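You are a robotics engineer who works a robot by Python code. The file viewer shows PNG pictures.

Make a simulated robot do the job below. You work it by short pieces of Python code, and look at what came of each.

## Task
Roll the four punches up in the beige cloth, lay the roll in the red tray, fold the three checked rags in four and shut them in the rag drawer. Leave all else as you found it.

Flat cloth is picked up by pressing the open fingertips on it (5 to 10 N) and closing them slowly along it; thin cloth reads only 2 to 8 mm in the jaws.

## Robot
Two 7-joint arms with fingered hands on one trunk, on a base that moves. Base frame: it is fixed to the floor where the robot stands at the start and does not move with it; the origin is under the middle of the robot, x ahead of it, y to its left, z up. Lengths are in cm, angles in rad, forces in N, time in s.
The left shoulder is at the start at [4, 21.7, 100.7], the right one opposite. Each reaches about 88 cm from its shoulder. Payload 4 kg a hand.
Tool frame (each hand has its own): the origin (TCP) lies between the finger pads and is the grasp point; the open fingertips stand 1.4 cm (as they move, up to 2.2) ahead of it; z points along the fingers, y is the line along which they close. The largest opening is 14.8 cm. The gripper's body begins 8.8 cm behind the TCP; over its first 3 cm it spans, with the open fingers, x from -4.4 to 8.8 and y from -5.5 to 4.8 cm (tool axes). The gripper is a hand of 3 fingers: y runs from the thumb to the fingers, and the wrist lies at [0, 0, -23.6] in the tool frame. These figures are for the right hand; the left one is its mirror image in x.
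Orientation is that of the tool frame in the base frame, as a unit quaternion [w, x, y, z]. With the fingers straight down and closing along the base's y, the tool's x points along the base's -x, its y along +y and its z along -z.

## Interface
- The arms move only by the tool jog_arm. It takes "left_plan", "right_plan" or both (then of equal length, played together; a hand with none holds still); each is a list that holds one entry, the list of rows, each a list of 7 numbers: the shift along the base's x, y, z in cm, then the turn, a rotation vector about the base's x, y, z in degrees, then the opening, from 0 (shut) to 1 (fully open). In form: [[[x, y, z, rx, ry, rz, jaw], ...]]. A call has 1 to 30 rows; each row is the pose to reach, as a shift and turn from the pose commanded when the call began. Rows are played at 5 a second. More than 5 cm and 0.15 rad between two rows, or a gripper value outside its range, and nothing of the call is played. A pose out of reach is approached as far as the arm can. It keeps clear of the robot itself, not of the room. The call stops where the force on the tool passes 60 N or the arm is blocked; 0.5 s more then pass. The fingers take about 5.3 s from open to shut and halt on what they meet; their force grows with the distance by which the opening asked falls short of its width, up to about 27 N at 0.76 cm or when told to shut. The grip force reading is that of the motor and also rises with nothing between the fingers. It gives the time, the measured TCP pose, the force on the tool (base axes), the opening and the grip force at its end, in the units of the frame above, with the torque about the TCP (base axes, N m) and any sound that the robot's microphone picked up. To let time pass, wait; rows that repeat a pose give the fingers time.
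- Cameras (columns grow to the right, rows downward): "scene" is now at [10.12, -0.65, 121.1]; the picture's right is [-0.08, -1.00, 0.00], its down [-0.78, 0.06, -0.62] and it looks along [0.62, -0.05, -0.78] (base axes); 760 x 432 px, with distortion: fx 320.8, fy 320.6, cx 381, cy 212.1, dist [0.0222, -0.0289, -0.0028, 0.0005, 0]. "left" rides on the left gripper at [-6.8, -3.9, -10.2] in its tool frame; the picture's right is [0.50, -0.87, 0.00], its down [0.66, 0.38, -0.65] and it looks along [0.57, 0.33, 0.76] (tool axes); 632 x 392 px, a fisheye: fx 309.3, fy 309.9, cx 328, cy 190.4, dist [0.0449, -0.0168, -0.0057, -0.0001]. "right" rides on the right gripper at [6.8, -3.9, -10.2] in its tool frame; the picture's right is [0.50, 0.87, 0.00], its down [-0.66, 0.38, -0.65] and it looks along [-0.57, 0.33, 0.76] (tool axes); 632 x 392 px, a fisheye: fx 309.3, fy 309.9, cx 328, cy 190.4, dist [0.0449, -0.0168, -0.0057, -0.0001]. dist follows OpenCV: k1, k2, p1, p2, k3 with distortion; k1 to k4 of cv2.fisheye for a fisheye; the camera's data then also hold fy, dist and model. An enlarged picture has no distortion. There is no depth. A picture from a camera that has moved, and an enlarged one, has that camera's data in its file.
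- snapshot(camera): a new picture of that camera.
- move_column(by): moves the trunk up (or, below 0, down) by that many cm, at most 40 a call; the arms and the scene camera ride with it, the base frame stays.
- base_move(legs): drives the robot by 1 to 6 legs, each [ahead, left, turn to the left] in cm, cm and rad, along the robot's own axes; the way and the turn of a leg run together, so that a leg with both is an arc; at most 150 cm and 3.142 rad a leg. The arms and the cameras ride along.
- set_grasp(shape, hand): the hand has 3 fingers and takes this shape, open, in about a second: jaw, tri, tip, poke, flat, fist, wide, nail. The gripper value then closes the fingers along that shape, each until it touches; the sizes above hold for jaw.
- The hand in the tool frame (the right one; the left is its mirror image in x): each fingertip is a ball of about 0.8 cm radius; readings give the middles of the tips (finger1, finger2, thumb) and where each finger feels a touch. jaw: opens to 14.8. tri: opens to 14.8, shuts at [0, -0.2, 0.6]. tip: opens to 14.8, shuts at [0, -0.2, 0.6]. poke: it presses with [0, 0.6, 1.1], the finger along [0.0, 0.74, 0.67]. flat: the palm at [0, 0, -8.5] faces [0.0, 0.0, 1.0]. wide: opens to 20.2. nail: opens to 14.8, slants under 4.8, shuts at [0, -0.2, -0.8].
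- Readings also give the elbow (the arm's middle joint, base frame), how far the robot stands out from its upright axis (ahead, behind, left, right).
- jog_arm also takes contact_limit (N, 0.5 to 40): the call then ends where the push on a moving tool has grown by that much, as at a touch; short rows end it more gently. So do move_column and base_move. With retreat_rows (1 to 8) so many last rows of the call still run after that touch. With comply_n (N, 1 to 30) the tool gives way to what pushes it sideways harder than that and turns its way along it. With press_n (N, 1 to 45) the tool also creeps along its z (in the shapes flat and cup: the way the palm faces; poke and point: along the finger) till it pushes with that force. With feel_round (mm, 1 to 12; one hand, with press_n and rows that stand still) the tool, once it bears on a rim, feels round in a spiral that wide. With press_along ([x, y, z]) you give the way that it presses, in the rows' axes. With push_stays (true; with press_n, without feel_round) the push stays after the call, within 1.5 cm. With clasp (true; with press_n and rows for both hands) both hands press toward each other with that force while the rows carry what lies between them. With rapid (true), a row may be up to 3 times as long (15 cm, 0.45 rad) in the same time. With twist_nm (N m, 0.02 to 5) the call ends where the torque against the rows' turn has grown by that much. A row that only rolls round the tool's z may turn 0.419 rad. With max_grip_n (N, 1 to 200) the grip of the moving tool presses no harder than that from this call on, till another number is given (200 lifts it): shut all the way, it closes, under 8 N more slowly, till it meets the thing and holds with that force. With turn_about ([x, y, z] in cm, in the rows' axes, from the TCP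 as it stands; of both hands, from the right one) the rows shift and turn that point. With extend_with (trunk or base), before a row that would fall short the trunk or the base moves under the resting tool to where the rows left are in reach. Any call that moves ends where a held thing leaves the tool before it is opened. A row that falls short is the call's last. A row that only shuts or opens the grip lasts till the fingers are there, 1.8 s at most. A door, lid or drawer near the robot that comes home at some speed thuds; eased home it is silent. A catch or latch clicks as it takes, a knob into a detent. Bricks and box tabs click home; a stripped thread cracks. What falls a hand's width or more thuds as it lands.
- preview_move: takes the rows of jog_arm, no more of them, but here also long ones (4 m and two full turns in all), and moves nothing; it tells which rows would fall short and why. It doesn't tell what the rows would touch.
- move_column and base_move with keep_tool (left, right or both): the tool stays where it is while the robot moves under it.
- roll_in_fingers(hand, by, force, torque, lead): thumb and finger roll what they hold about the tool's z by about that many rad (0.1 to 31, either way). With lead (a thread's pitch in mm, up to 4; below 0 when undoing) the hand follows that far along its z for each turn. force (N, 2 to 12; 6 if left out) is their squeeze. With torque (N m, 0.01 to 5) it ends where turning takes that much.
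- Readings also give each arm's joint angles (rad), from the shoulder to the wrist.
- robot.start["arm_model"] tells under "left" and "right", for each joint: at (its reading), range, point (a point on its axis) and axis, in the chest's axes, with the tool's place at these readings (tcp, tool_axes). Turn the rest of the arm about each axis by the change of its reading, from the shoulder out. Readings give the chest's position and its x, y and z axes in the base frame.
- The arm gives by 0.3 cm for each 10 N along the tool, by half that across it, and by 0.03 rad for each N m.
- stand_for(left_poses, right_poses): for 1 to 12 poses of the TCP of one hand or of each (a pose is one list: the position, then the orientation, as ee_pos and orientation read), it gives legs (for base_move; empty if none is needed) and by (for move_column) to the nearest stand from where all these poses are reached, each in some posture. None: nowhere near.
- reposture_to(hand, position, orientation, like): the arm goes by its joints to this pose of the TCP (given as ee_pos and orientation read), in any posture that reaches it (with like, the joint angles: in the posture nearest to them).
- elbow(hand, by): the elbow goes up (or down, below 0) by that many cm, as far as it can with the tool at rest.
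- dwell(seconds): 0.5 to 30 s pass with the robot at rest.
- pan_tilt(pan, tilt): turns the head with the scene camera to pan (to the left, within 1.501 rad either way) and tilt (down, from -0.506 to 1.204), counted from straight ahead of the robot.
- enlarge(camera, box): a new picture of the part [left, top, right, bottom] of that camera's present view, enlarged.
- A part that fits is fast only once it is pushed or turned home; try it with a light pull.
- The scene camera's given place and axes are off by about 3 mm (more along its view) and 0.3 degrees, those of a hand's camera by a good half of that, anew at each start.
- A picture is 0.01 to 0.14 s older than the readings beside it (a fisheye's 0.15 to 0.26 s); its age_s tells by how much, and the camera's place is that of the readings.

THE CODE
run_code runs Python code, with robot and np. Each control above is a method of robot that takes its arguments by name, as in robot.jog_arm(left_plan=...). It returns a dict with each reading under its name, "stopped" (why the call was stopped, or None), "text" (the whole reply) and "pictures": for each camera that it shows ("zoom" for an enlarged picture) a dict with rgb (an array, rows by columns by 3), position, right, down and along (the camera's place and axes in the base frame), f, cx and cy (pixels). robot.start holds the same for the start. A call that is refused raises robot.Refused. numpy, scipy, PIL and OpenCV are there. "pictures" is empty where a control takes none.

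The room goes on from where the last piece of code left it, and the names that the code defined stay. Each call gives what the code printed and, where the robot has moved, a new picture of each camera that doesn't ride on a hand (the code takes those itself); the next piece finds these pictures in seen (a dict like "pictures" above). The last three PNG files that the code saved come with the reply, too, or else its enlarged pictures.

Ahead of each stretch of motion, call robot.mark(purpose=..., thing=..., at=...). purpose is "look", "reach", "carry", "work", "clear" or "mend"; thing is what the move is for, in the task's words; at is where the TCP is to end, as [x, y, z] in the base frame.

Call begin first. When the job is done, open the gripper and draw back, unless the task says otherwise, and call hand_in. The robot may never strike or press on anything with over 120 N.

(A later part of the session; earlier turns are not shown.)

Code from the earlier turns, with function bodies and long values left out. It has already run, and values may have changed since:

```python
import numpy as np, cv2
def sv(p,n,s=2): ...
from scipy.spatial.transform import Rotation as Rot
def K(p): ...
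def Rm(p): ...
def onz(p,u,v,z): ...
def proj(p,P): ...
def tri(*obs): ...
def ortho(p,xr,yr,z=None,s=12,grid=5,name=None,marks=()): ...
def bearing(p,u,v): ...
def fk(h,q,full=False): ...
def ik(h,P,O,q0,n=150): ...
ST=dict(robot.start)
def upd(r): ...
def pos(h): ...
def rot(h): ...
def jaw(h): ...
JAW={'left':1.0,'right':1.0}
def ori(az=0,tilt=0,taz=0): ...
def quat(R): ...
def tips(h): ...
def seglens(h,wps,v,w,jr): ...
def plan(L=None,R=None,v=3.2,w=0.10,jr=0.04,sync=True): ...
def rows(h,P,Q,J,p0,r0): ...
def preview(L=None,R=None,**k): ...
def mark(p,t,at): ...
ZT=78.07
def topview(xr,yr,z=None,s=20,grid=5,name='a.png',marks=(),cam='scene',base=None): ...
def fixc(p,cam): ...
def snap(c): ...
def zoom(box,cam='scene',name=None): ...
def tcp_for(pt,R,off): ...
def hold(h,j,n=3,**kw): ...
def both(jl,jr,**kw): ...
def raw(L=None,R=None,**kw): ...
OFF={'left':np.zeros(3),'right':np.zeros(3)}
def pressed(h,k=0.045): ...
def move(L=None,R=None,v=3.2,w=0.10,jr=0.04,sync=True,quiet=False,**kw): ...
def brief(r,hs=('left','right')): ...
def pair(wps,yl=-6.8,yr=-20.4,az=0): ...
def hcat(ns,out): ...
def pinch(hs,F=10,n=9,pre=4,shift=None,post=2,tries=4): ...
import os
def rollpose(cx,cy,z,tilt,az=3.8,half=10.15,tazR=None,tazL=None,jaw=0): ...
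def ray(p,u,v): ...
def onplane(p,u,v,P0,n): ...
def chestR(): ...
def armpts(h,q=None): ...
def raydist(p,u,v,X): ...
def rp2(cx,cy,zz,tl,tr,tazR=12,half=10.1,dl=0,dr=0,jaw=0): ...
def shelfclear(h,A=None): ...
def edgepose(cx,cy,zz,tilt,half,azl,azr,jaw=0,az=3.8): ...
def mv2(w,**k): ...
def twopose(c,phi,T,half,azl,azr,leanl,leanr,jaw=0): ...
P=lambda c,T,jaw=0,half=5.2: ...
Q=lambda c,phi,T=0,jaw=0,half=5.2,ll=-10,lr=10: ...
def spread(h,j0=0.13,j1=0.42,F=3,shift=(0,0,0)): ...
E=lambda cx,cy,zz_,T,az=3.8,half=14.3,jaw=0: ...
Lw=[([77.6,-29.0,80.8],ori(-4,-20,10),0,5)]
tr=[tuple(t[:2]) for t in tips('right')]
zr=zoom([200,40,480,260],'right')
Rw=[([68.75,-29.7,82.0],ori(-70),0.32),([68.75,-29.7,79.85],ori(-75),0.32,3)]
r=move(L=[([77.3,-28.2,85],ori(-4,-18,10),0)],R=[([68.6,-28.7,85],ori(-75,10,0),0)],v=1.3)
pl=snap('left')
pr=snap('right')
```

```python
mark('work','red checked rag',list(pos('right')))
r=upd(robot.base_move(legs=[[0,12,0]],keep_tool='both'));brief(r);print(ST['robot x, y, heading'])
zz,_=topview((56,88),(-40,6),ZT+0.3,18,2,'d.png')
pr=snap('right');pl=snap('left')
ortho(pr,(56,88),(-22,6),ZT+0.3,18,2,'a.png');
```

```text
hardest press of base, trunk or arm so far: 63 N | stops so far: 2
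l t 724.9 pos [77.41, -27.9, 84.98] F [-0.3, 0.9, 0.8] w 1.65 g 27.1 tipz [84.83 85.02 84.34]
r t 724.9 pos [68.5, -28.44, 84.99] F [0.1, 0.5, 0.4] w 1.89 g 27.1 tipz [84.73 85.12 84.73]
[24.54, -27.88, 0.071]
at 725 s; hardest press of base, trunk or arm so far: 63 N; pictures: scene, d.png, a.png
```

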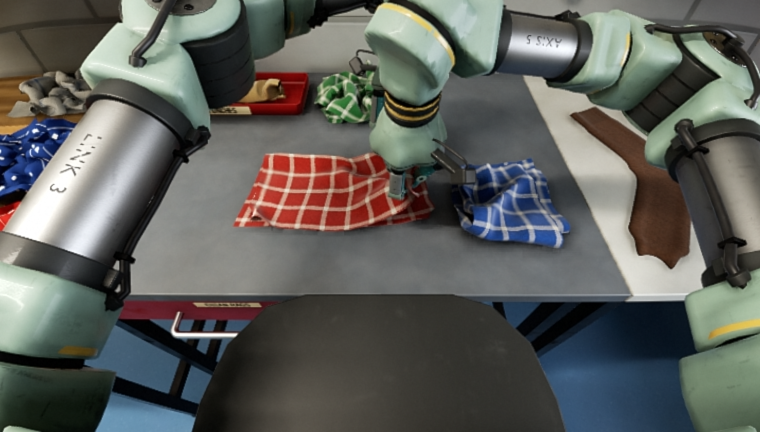

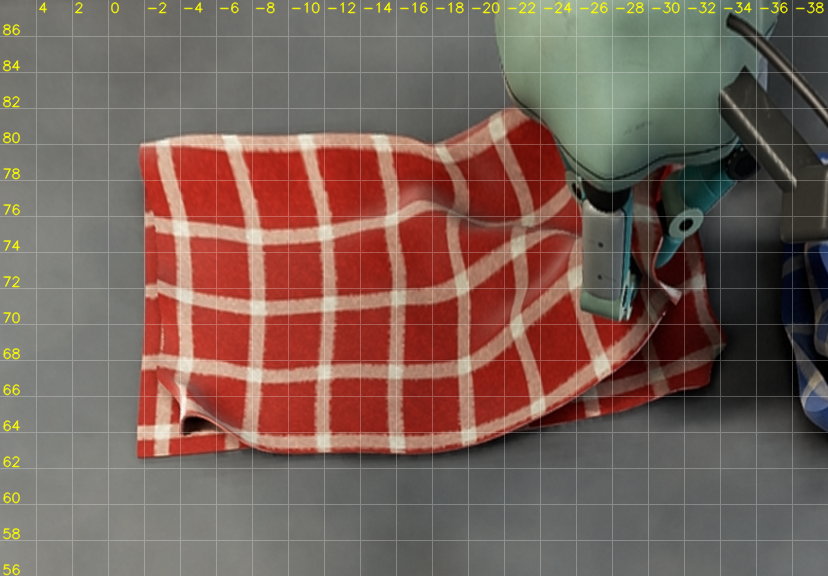

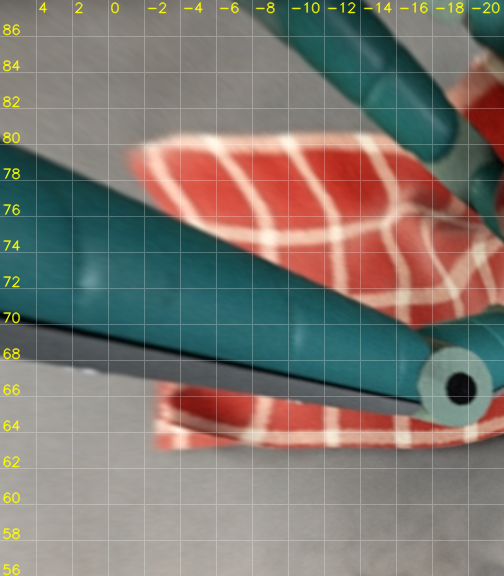

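```python
def side(R0,t): return Rot.from_rotvec([-np.radians(t),0,0])*R0   # fingers toward -y, wrist toward +y
print(side(ori(0),25).apply([0,0,1]))
L0=lambda az:ori(az,-15,0); R0=ori(-75,12,0)
Lw=[([77.2,-20.8,90.8],side(L0(5),8),0),([77.1,-13.7,85.8],side(L0(15),20),0),([77.0,-7.0,80.8],side(L0(20),25),0)]
Rw=[([68.0,-21.0,91.0],side(R0,8),0),([67.7,-13.7,85.8],side(R0,20),0),([67.5,-6.8,80.8],side(R0,25),0)]
r=preview(L=Lw,R=Rw); assert 'every row is in reach' in r['text']
mark('work','red checked rag',[77,-7,80.8])
r=move(L=Lw[:1],R=Rw[:1],v=2.0,quiet=True)
r=move(L=Lw[1:],R=Rw[1:],v=1.8)
print(shelfclear('left'),shelfclear('right'))
pl=snap('left'); pr=snap('right')
sv(pl,'l.png',1.5);sv(pr,'r.png',1.5)
zz,_=topview((56,88),(-34,6),ZT+0.5,18,2,'d.png')
```

```text
[ 0.         -0.42261826 -0.90630779]
9 rows: right hand would fall short: row 8, 9 (row 8: joint 2 at its end (1 is at the shoulder); short by 1.9 cm and 0.017 rad; no clear posture reaches the last pose from here; it does with the base 7.1 cm ahead and 7.1 to the left and the trunk moved by 15.0; with extend_with the robot looks for a place from which the rows are in reach)
left fingertips at the last pose, as now bent (base frame): [[76.2, -6.3, 80.5], [76.8, -7.6, 81.1], [77.7, -6.8, 80.2]]
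right fingertips at the last pose, as now bent (base frame): [[66.8, -6.7, 80.5], [68.2, -6.4, 80.8], [67.9, -7.9, 81.1]]
Traceback (most recent call last):
  File "code173", line 7, in <module>
    r=preview(L=Lw,R=Rw); assert 'every row is in reach' in r['text']
                                 ^^^^^^^^^^^^^^^^^^^^^^^^^^^^^^^^^^^^
AssertionError
at 725 s; hardest press of base, trunk or arm so far: 63 N; pictures: scene
```

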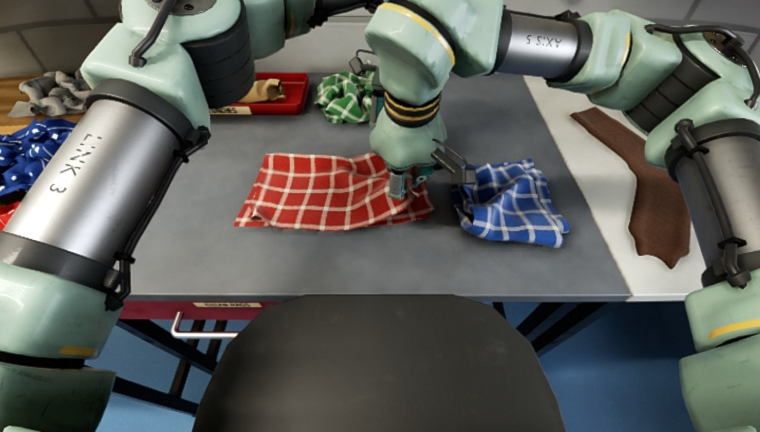

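```python
Lw=[([77.2,-20.8,90.8],side(L0(5),6),0),([77.1,-13.7,85.8],side(L0(15),14),0),([77.0,-7.0,80.8],side(L0(20),16),0)]
Rw=[([68.0,-21.0,91.0],side(R0,4),0),([67.7,-13.7,85.8],side(R0,7),0),([67.5,-6.8,80.8],side(R0,7),0)]
r=preview(L=Lw+[([77.5,-2,80.2],ori(25,-15,0),0.2)],R=Rw+[([66.5,-2,80.1],ori(-75,3,0),0.25)]); assert 'every row is in reach' in r['text']
mark('work','red checked rag',[77,-7,80.8])
r=move(L=Lw[:1],R=Rw[:1],v=2.0,quiet=True)
r=move(L=Lw[1:],R=Rw[1:],v=1.8)
print(shelfclear('left'),shelfclear('right'))
pl=snap('left'); pr=snap('right')
sv(pl,'l.png',1.5);sv(pr,'r.png',1.5)
zz,_=topview((56,88),(-34,6),ZT+0.5,18,2,'d.png')
```

```text
15 rows: right hand would fall short: row 12, 13, 14 (row 12: joint 2 at its end (1 is at the shoulder); short by 0.8 cm and 0.017 rad; no clear posture reaches the last pose from here; it does with the base 10.0 cm ahead and 0.0 to the left and the trunk moved by 15.0; with extend_with the robot looks for a place from which the rows are in reach)
left fingertips at the last pose, as now bent (base frame): [[76.7, -1.3, 80.2], [77.4, -2.6, 80.1], [78.2, -1.4, 79.7]]
right fingertips at the last pose, as now bent (base frame): [[65.8, -1.8, 80.0], [67.2, -1.6, 80.1], [66.8, -3.1, 79.8]]
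Traceback (most recent call last):
  File "code174", line 4, in <module>
    r=preview(L=Lw+[([77.5,-2,80.2],ori(25,-15,0),0.2)],R=Rw+[([66.5,-2,80.1],ori(-75,3,0),0.25)]); assert 'every row is in reach' in r['text']
                                                                                                           ^^^^^^^^^^^^^^^^^^^^^^^^^^^^^^^^^^^^
AssertionError
at 725 s; hardest press of base, trunk or arm so far: 63 N; pictures: scene
```

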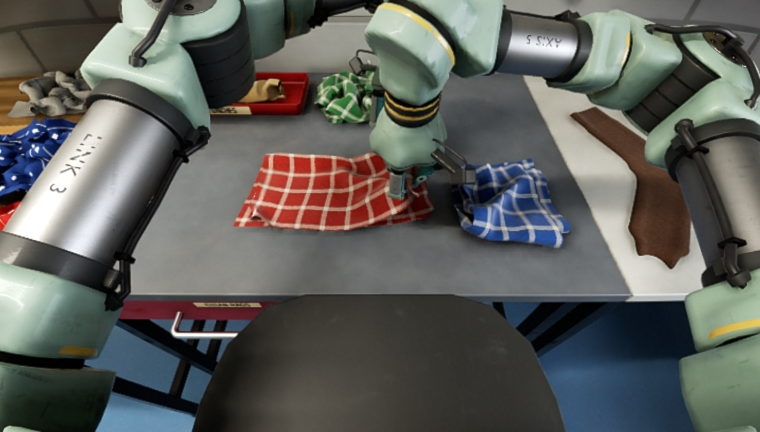

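```python
Rw=[([68.0,-21.0,91.0],side(R0,4),0),([67.7,-13.7,85.8],side(R0,6),0),([67.5,-6.8,80.8],side(R0,4),0)]
r=preview(L=Lw+[([77.5,-2,80.2],ori(25,-15,0),0.2)],R=Rw+[([66.5,-2,80.1],side(ori(-75,3,0),-10),0.25)]); assert 'every row is in reach' in r['text']
mark('work','red checked rag',[77,-7,80.8])
r=move(L=Lw[:1],R=Rw[:1],v=2.0,quiet=True)
r=move(L=Lw[1:],R=Rw[1:],v=1.8)
print(shelfclear('left'),shelfclear('right'))
pl=snap('left'); pr=snap('right')
sv(pl,'l.png',1.5);sv(pr,'r.png',1.5)
zz,_=topview((56,88),(-34,6),ZT+0.5,18,2,'d.png')
```

```text
15 rows: every row is in reach
left fingertips at the last pose, as now bent (base frame): [[76.7, -1.3, 80.2], [77.4, -2.6, 80.1], [78.2, -1.4, 79.7]]
right fingertips at the last pose, as now bent (base frame): [[65.8, -1.8, 80.0], [67.2, -1.6, 80.2], [66.8, -3.0, 79.6]]
hardest press of base, trunk or arm so far: 63 N | stops so far: 2
l t 729.3 pos [76.91, -6.93, 80.8] F [-1.6, 0.7, 0.3] w 1.65 g 27.1 tipz [80.59 80.93 80.15]
r t 729.3 pos [67.49, -6.72, 80.77] F [1.5, -0.6, 0.8] w 1.87 g 26.6 tipz [80.53 80.9  80.62]
[5.1, 53.4] [18.7, 28.0]
at 729 s; hardest press of base, trunk or arm so far: 63 N; pictures: scene, l.png, r.png, d.png
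```

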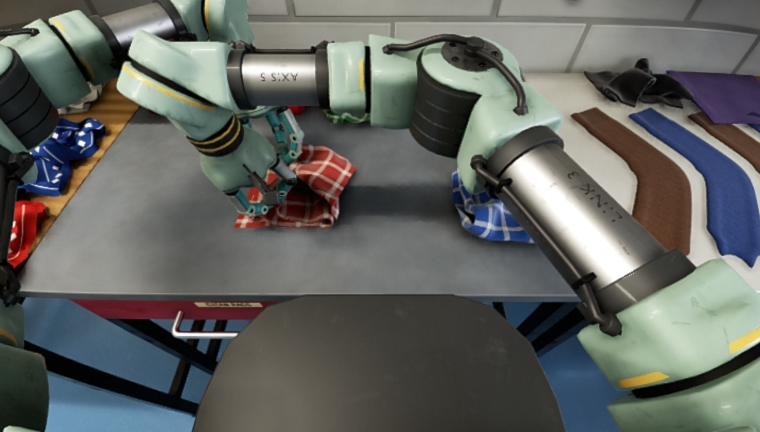

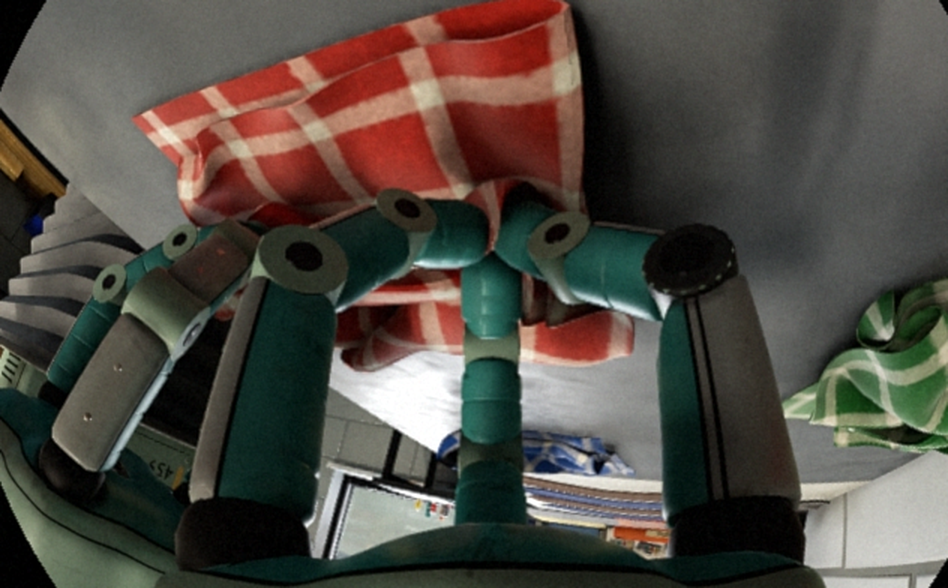

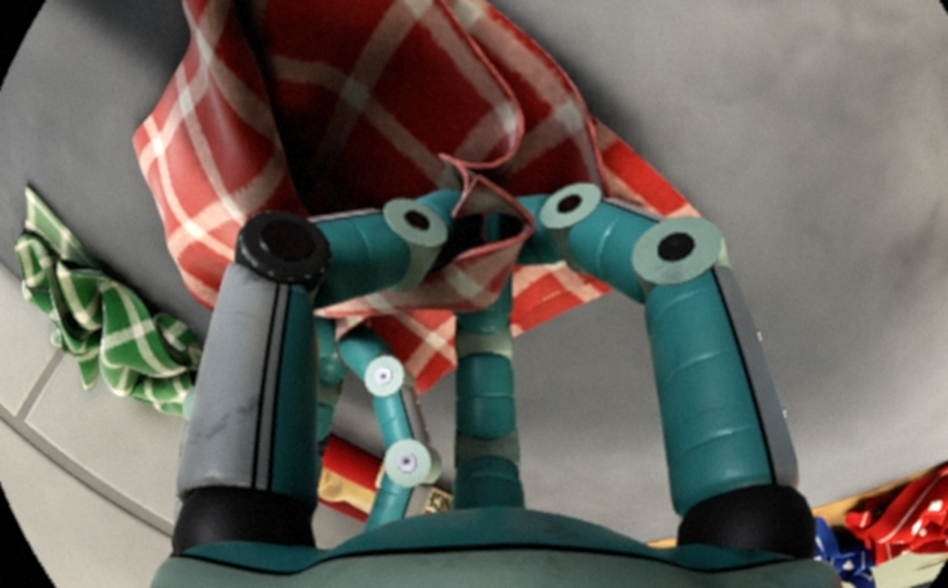

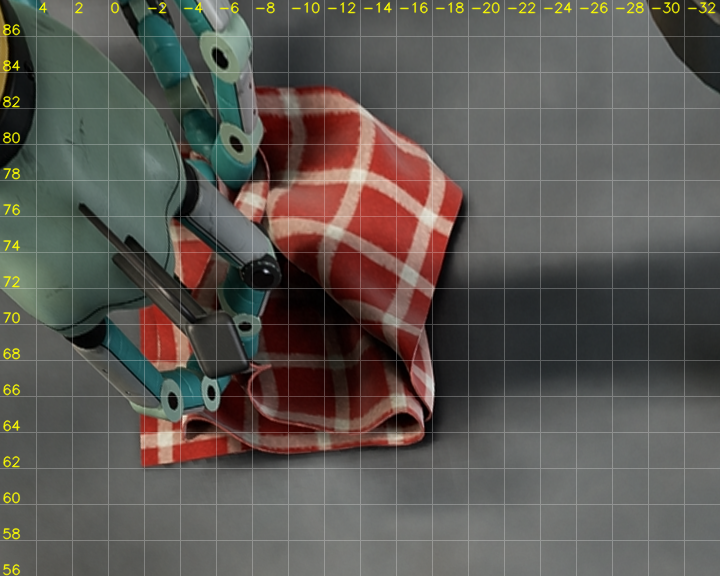

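```python
mark('clear','red checked rag',[77.5,-1,84])
JAW['left']=JAW['right']=0.11
Lw=[([77.2,-6.2,80.3],side(ori(25,-12,0),6),0.18,3),([77.6,-3.6,80.1],side(ori(28,-8,0),-2),0.22,3),([78,-1,80.1],side(ori(28,-8,0),-4),0.24,3),([78,-3,85],ori(20,-8,0),0.28,3)]
Rw=[([67.0,-6.0,80.3],side(ori(-75,9,0),-2),0.19,3),([66.0,-3.4,80.15],side(ori(-75,6,0),-9),0.24,3),([65.0,-1,80.15],side(ori(-75,6,0),-14),0.26,3),([63,-4,85],side(ori(-70,8,0),-14),0.28,3)]
r=preview(L=Lw,R=Rw); assert 'every row is in reach' in r['text']
r=move(L=Lw,R=Rw,v=1.2)
print(shelfclear('left'))
mark('reach','red checked rag',[78,-13,87])
r=move(L=[([78,-12,87.5],ori(10,-2,0),0.28)],R=[([62,-31,90],ori(-40,0,0),0.28)],v=3.2)
pl=snap('left'); pr=snap('right')
sv(pl,'l.png',1.5)
zz,_=topview((56,88),(-30,6),ZT+0.5,20,2,'d.png')
```

```text
12 rows: every row is in reach
left fingertips at the last pose, as now bent (base frame): [[77.3, -2.4, 84.9], [77.9, -3.7, 84.9], [78.9, -2.6, 84.6]]
right fingertips at the last pose, as now bent (base frame): [[62.3, -4.0, 84.8], [63.7, -3.7, 85.2], [63.4, -5.1, 84.5]]
hardest press of base, trunk or arm so far: 63 N | stops so far: 2
l t 732.9 pos [78.03, -2.97, 84.92] F [0.1, 0.5, -0.4] w 4.07 g 0.1 tipz [84.71 84.4  83.91]
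r t 732.9 pos [62.95, -3.99, 84.99] F [0.4, 0.0, -0.1] w 4.07 g 0.1 tipz [84.18 85.24 83.94]
[5.1, 51.6]
hardest press of base, trunk or arm so far: 63 N | stops so far: 2
l t 735.4 pos [78.05, -12.1, 87.5] F [0.2, 0.6, 0.0] w 4.07 g 0.0 tipz [87.   86.94 86.78]
r t 735.4 pos [61.99, -31.09, 90.02] F [0.4, 0.6, 0.2] w 4.07 g 0.0 tipz [89.42 89.42 89.46]
at 735 s; hardest press of base, trunk or arm so far: 63 N; pictures: scene, l.png, d.png
```

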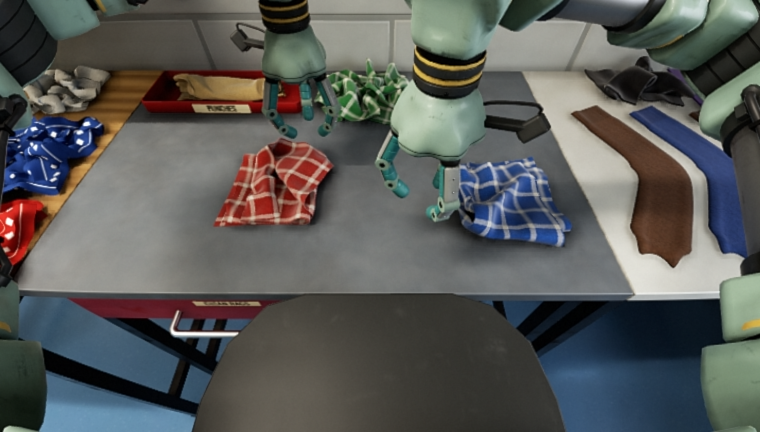

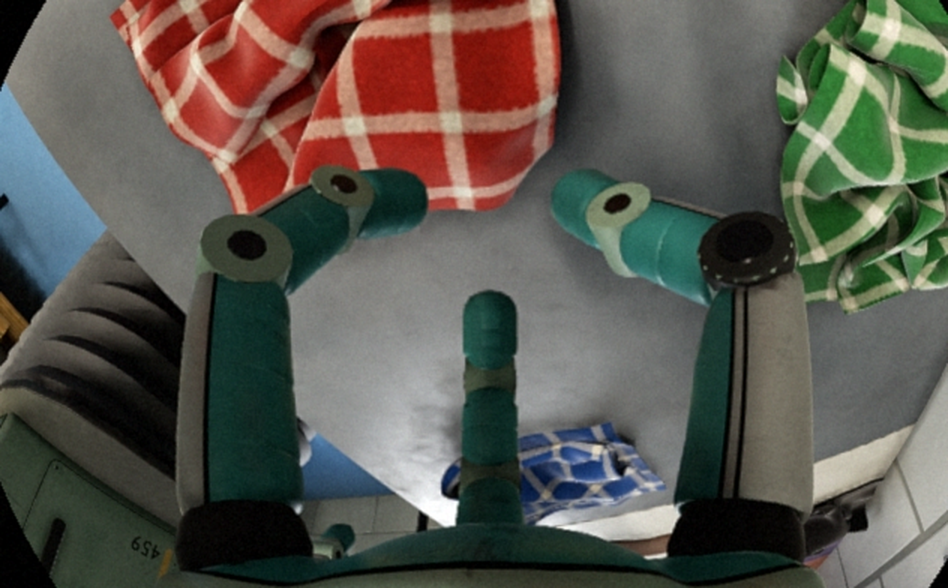

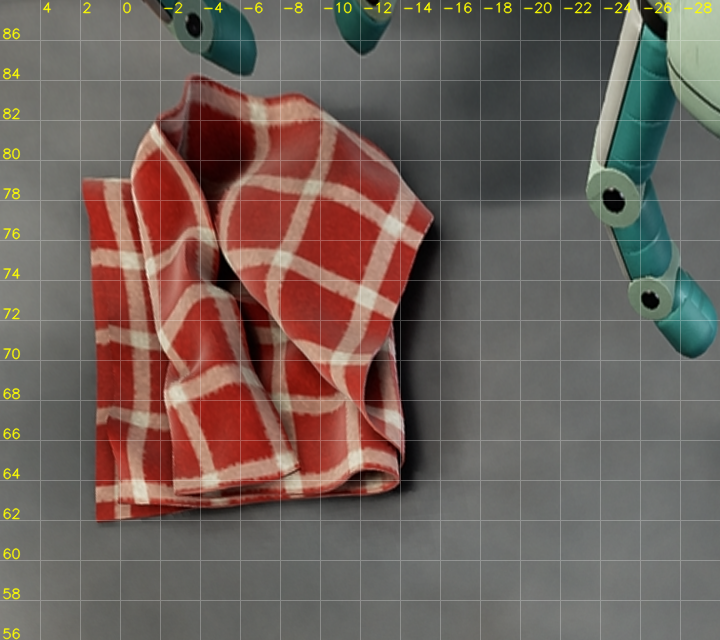

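```python
import time
zz=zoom([205,160,345,235],name='z.png')
mark('mend','red checked rag',[66.4,-6,83.5])
Lw=[([72,2,88],ori(12,0,0),0.28),([64,10,87],ori(15,0,0),0.28)];Rw=[([64,-20,89],ori(-20),0.28),([66.4,-6.1,83.5],ori(2),0.28)]
r=preview(L=Lw,R=Rw); assert 'every row is in reach' in r['text']
r=move(L=Lw,R=Rw,v=3.0)
pr=snap('right');pl=snap('left')
tr=[tuple(t[:2]) for t in tips('right')]
ortho(pr,(58,76),(-14,4),ZT+0.8,28,2,'a.png',tr);ortho(pl,(58,76),(-14,4),ZT+0.6,28,2,'b.png',tr);hcat(['a.png','b.png'],'c.png'); os.remove('a.png'); os.remove('b.png')
```

```text
10 rows: every row is in reach
left fingertips at the last pose, as now bent (base frame): [[61.8, 12.1, 86.5], [63.2, 7.4, 86.5], [66.6, 10.8, 86.5]]
right fingertips at the last pose, as now bent (base frame): [[65.1, -8.5, 82.9], [64.9, -3.6, 82.9], [69.2, -6.0, 82.9]]
hardest press of base, trunk or arm so far: 63 N | stops so far: 2
l t 738.3 pos [63.98, 10.03, 87.01] F [0.1, 0.8, -0.4] w 4.07 g 0.1 tipz [86.46 86.43 86.37]
r t 738.3 pos [66.45, -6.05, 83.53] F [0.1, 0.2, -0.1] w 4.07 g 0.1 tipz [82.95 82.93 82.95]
at 738 s; hardest press of base, trunk or arm so far: 63 N; pictures: scene, z.png, c.png
```

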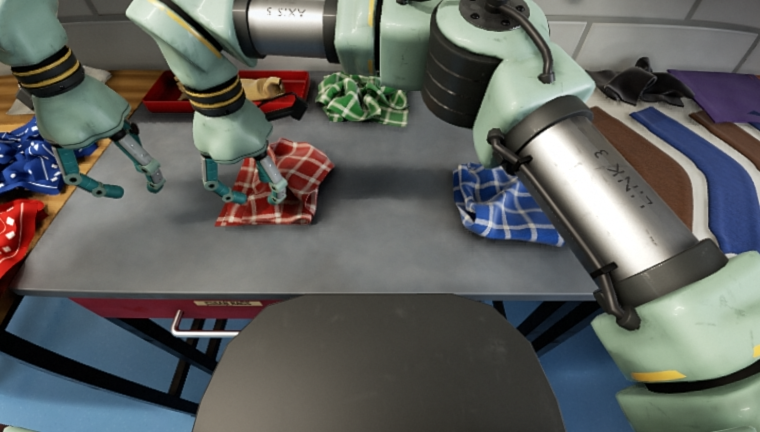

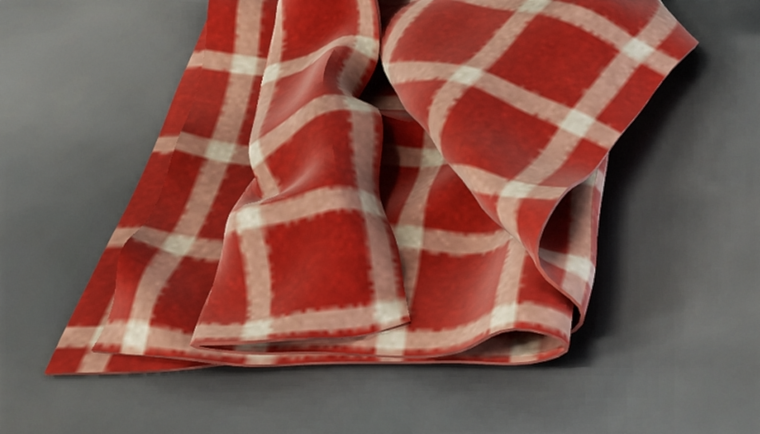

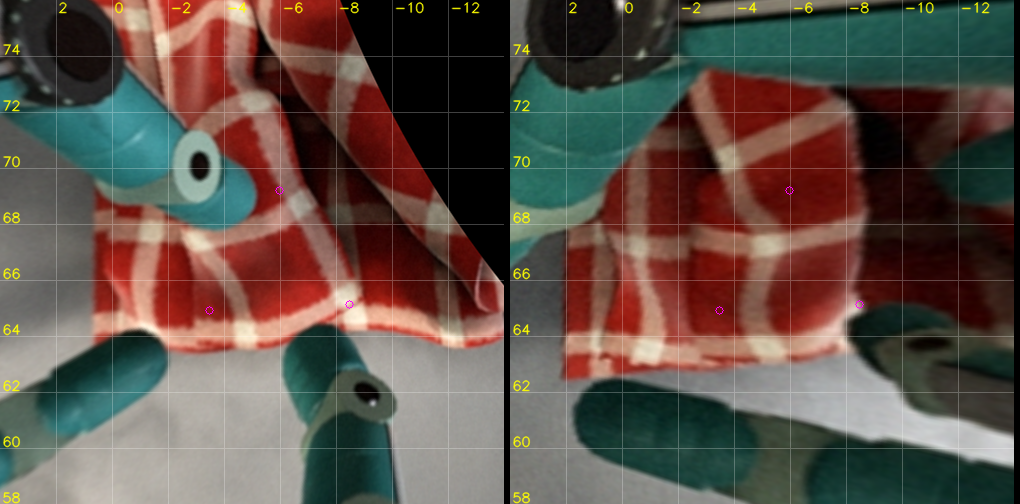

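```python
import inspect
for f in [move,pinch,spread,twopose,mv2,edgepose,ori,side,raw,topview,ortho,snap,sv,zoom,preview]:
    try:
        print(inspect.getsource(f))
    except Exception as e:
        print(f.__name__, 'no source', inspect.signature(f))
p=snap('scene'); sv(p,'s.png',1.5)
pr=snap('right'); sv(pr,'r.png',1.5)
print(pos('L'),pos('R'),JAW)
topview((50,110),(-60,30),78.3,10,5,'top.png')
```

```text
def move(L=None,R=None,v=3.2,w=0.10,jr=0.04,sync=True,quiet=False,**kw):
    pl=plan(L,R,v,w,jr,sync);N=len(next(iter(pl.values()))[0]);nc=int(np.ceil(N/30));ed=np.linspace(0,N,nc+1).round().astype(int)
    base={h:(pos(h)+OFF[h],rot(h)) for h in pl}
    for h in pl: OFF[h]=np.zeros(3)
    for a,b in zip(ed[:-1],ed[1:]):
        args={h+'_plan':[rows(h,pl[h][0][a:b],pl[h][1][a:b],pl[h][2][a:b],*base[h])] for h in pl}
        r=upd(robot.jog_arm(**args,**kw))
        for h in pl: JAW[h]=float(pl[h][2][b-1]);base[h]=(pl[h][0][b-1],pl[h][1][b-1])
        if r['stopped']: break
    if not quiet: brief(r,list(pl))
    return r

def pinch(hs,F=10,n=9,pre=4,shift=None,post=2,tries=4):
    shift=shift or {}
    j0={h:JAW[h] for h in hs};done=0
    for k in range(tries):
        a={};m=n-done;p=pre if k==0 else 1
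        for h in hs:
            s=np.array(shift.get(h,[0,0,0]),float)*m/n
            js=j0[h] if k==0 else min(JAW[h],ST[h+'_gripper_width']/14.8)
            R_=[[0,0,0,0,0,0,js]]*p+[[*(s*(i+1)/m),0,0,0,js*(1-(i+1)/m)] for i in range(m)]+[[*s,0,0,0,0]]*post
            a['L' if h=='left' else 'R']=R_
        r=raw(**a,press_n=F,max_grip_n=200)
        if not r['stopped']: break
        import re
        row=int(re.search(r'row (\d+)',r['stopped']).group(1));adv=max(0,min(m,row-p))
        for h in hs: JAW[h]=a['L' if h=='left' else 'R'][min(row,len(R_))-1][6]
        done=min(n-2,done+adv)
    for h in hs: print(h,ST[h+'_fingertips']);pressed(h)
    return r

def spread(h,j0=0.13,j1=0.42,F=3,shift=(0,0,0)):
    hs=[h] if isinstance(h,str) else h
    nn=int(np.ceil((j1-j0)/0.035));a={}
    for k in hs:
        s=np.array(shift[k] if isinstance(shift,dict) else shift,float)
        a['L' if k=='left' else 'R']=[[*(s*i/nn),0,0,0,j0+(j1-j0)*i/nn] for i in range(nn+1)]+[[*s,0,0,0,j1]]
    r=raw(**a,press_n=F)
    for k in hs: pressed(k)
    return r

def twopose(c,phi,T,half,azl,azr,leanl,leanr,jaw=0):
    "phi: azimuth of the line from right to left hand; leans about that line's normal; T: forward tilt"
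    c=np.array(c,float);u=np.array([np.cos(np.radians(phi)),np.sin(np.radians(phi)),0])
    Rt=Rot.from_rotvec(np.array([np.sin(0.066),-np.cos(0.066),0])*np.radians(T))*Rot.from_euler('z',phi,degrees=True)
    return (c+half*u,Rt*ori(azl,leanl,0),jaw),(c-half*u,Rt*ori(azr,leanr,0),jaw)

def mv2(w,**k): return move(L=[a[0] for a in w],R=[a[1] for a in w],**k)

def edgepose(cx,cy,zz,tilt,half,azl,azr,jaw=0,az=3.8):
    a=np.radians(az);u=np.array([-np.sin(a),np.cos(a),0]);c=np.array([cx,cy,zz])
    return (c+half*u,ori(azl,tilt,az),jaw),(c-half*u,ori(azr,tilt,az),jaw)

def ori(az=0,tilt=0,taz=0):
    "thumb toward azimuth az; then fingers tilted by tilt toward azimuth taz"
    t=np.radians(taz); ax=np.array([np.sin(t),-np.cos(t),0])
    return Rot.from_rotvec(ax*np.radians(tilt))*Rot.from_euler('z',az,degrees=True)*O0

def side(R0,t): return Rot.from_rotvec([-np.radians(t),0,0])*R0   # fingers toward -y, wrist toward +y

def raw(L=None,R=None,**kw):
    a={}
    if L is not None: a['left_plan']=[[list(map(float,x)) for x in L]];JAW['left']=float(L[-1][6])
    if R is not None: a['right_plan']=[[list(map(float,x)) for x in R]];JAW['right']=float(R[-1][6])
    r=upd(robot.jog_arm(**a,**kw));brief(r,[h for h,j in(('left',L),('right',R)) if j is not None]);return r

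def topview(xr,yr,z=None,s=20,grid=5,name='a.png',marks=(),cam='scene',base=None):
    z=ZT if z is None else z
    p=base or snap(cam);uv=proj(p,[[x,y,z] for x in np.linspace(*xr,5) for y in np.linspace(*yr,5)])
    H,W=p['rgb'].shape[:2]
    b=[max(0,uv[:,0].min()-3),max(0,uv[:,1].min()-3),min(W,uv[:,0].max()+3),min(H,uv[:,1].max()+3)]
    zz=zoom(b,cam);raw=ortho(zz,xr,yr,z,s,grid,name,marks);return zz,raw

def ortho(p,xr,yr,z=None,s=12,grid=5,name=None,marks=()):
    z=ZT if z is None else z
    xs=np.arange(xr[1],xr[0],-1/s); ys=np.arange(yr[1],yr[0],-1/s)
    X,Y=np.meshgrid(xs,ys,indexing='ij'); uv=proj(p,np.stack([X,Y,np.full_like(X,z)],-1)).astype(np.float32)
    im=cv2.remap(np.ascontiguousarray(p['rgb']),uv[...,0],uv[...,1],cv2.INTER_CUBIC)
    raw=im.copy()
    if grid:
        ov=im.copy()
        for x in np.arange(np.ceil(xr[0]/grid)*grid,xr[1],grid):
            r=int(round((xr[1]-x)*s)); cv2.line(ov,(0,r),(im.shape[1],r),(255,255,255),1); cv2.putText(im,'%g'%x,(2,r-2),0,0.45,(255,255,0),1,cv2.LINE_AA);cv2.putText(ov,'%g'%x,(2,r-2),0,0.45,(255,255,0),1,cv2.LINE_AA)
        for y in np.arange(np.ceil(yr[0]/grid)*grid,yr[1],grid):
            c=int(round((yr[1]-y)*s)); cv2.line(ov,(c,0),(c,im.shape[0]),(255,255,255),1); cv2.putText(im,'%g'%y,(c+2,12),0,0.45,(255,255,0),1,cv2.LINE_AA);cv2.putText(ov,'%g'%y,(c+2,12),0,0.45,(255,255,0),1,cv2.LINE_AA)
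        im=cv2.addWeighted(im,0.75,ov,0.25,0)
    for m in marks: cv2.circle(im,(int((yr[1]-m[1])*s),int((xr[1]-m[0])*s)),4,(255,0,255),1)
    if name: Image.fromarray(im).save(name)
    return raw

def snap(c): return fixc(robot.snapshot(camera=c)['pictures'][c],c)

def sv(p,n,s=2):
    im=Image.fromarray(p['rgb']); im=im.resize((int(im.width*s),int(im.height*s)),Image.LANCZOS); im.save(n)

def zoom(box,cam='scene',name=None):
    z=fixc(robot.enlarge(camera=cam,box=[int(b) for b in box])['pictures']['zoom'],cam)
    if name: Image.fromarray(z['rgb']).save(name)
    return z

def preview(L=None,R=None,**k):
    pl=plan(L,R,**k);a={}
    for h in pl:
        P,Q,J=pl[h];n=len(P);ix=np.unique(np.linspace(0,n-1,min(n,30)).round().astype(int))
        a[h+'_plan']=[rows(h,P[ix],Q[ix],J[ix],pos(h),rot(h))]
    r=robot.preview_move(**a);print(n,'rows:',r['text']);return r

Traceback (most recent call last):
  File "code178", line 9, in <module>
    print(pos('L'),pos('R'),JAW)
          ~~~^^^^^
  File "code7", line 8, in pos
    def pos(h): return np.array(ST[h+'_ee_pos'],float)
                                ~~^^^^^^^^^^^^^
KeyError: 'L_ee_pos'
at 738 s; hardest press of base, trunk or arm so far: 63 N; pictures: s.png, r.png
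```

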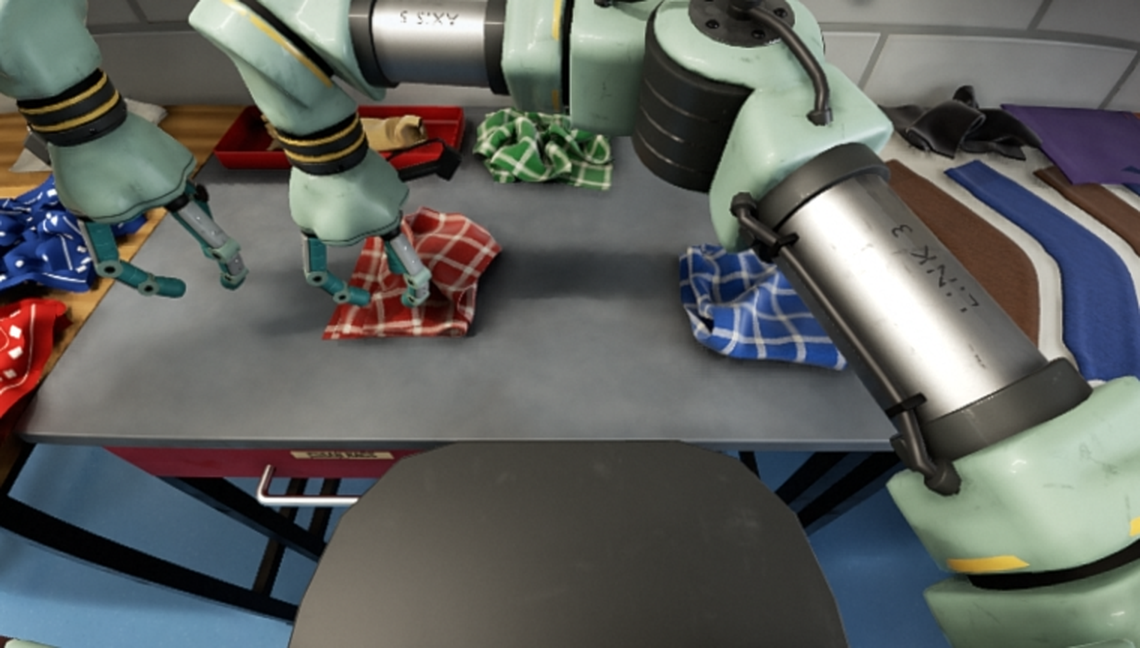

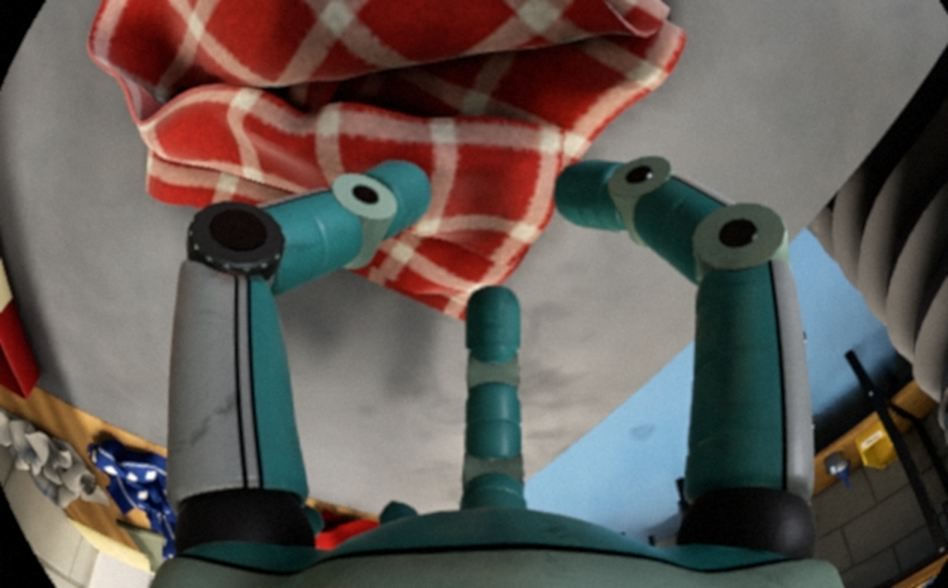

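```python
print(pos('left'),pos('right'),JAW,OFF)
z=zoom([200,120,350,240],'scene','z.png')
pr=snap('right'); ortho(pr,(56,88),(-22,8),78.8,26,2,'ro.png',marks=[t[:2] for t in tips('right')])
pl_=snap('left'); sv(pl_,'l.png',1.5)
print(tips('right'))
```

```text
[63.98 10.03 87.01] [66.45 -6.05 83.53] {'left': 0.28, 'right': 0.28} {'left': array([0., 0., 0.]), 'right': array([0., 0., 0.])}
[[65.13175475 -8.48378531 82.95448412]
 [64.89646202 -3.49873784 82.93126706]
 [69.19579323 -5.97609888 82.95436282]]
at 738 s; hardest press of base, trunk or arm so far: 63 N; pictures: z.png, ro.png, l.png
```

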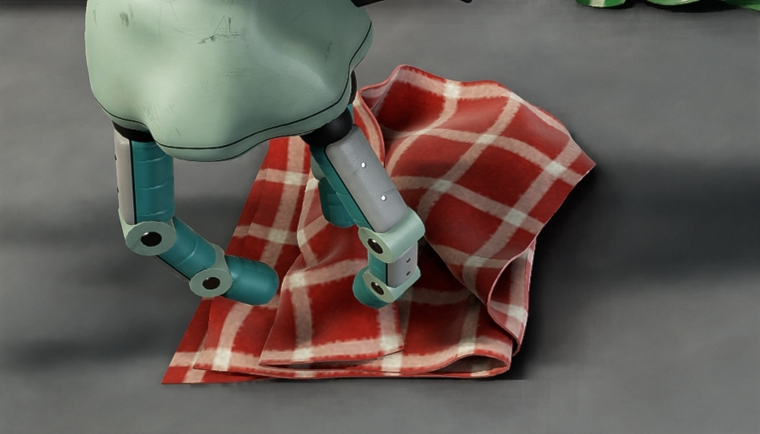

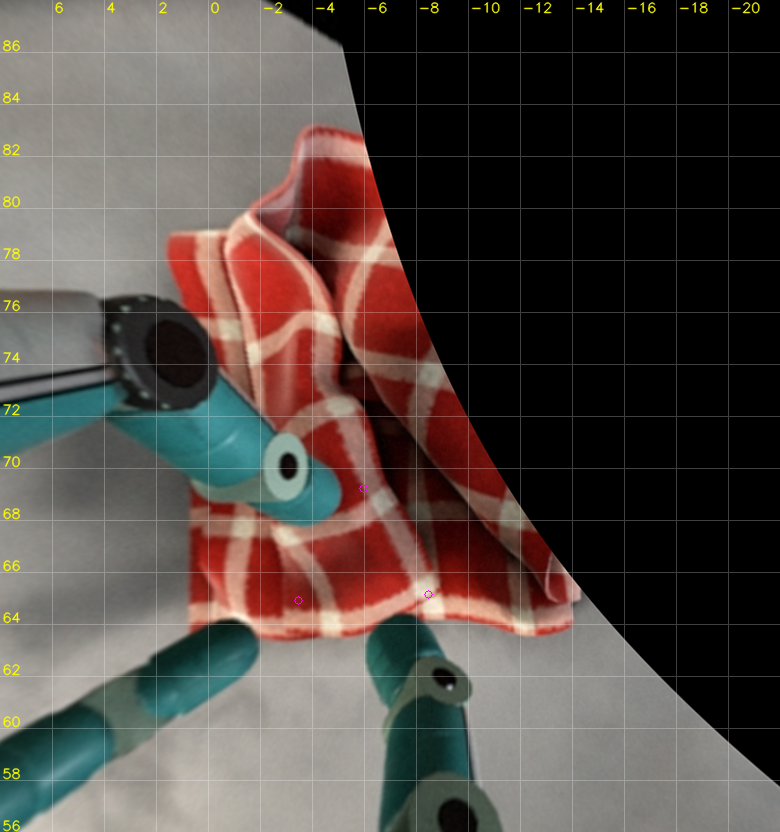

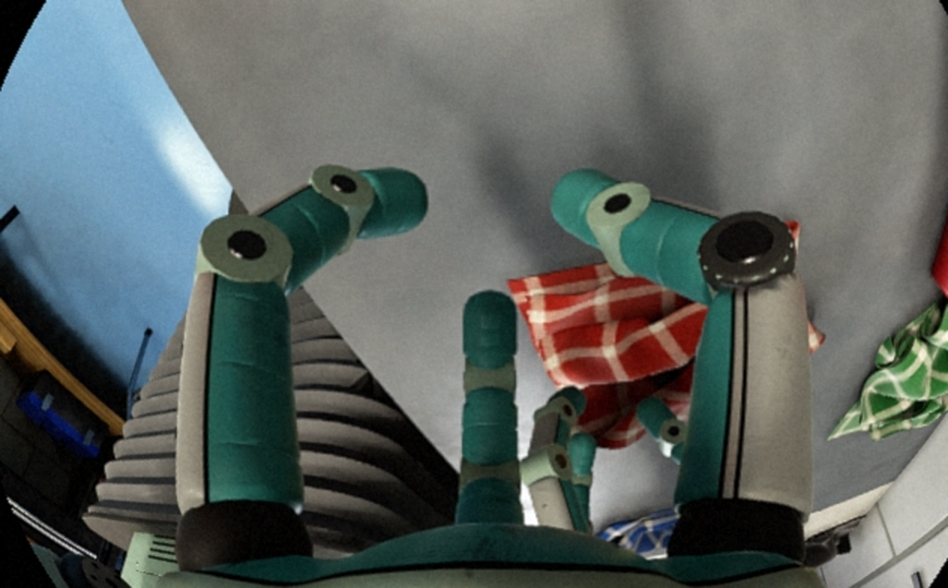

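```python
mark('mend','red checked rag',[66.35,-5.9,79.9])
move(R=[([66.35,-5.9,80.1],ori(2),0.28)],v=2.0)
pr=snap('right'); sv(pr,'r0.png',1.3)
pinch(['right'],n=11)
pr=snap('right'); sv(pr,'r1.png',1.3)
z=zoom([200,120,350,240],'scene','z.png')
```

```text
hardest press of base, trunk or arm so far: 63 N | stops so far: 2
r t 739.2 pos [66.31, -5.84, 80.08] F [0.7, 0.5, 1.3] w 4.07 g 0.1 tipz [79.49 79.58 79.53]
hardest press of base, trunk or arm so far: 63 N | stops so far: 2
r t 744.6 pos [66.37, -5.81, 79.4] F [2.3, 0.9, 10.5] w 1.94 g 26.9 tipz [79.31 79.26 79.24]
right [[0.75, 0.41, 0.09], [-0.79, 0.4, 0.14], [0.04, -1.06, 0.17]]
at 745 s; hardest press of base, trunk or arm so far: 63 N; pictures: scene, r0.png, r1.png, z.png
```

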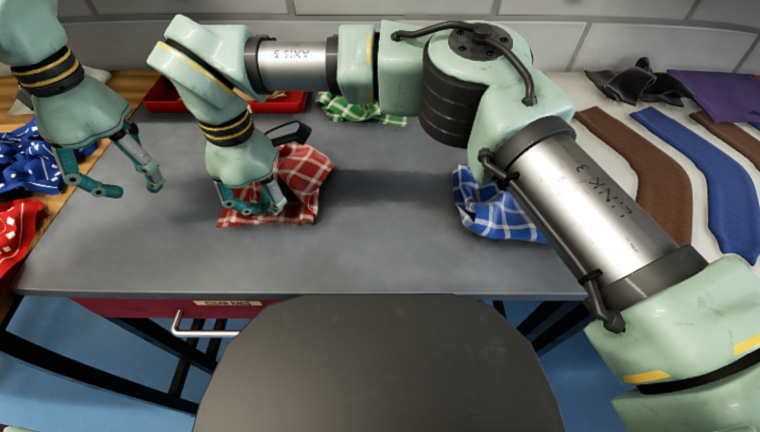

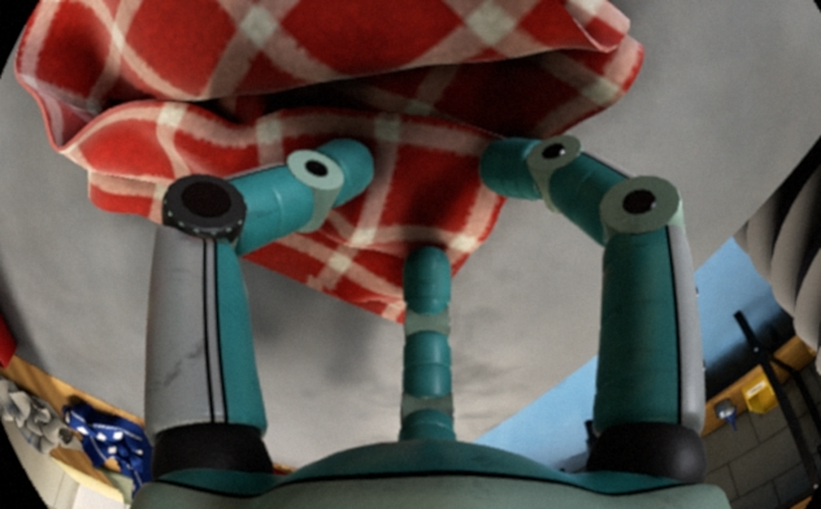

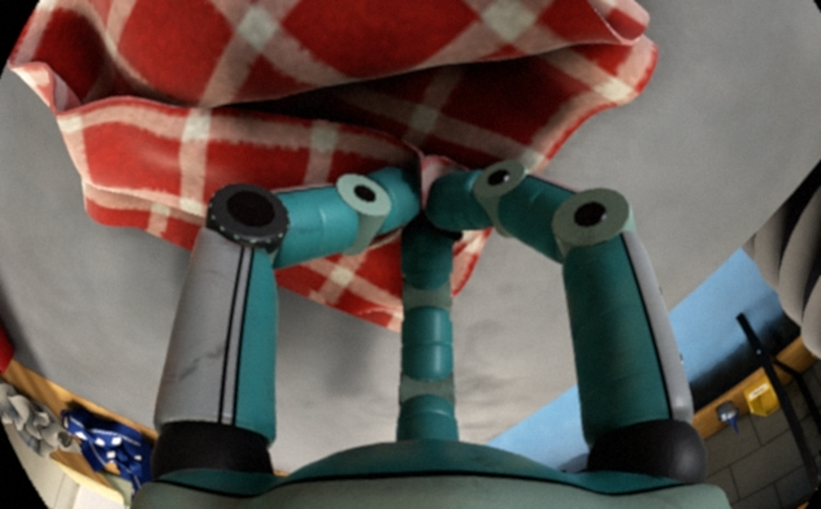

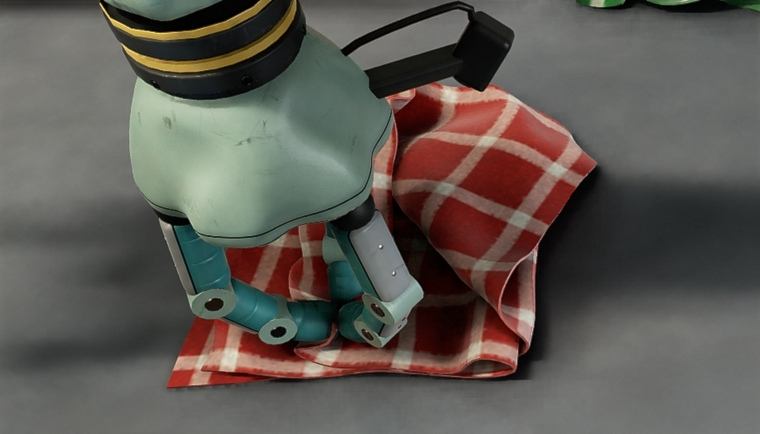

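```python
mark('mend','red checked rag',[65,-24,85])
move(R=[([66.2,-7.5,84.5],ori(2),0),([65.5,-16,87.5],ori(2),0),([65,-24,85],ori(2),0)],
     L=[([64.2,8,86.5],ori(15),0.29),([64.8,3,85],ori(15),0.30),([65.2,-1.3,83.5],ori(15),0.30)],v=2.0)
pl_=snap('left'); sv(pl_,'l.png',1.3)
ortho(pl_,(56,88),(-22,8),78.4,26,2,'lo.png',marks=[t[:2] for t in tips('left')])
z=zoom([190,110,440,250],'scene','z.png')
print(tips('left'))
```

```text
hardest press of base, trunk or arm so far: 63 N | stops so far: 2
l t 748.4 pos [65.16, -1.24, 83.49] F [-0.1, 1.2, -0.3] w 4.36 g 0.1 tipz [82.94 82.88 82.9 ]
r t 748.4 pos [64.94, -24.05, 85.08] F [0.0, 0.6, 0.0] w 1.91 g 26.8 tipz [84.99 84.99 84.91]
[[63.05905708  0.73021838 82.94111166]
 [64.37960663 -4.11300254 82.87898232]
 [68.0100329  -0.39277696 82.89963945]]
at 748 s; hardest press of base, trunk or arm so far: 63 N; pictures: scene, l.png, lo.png, z.png
```

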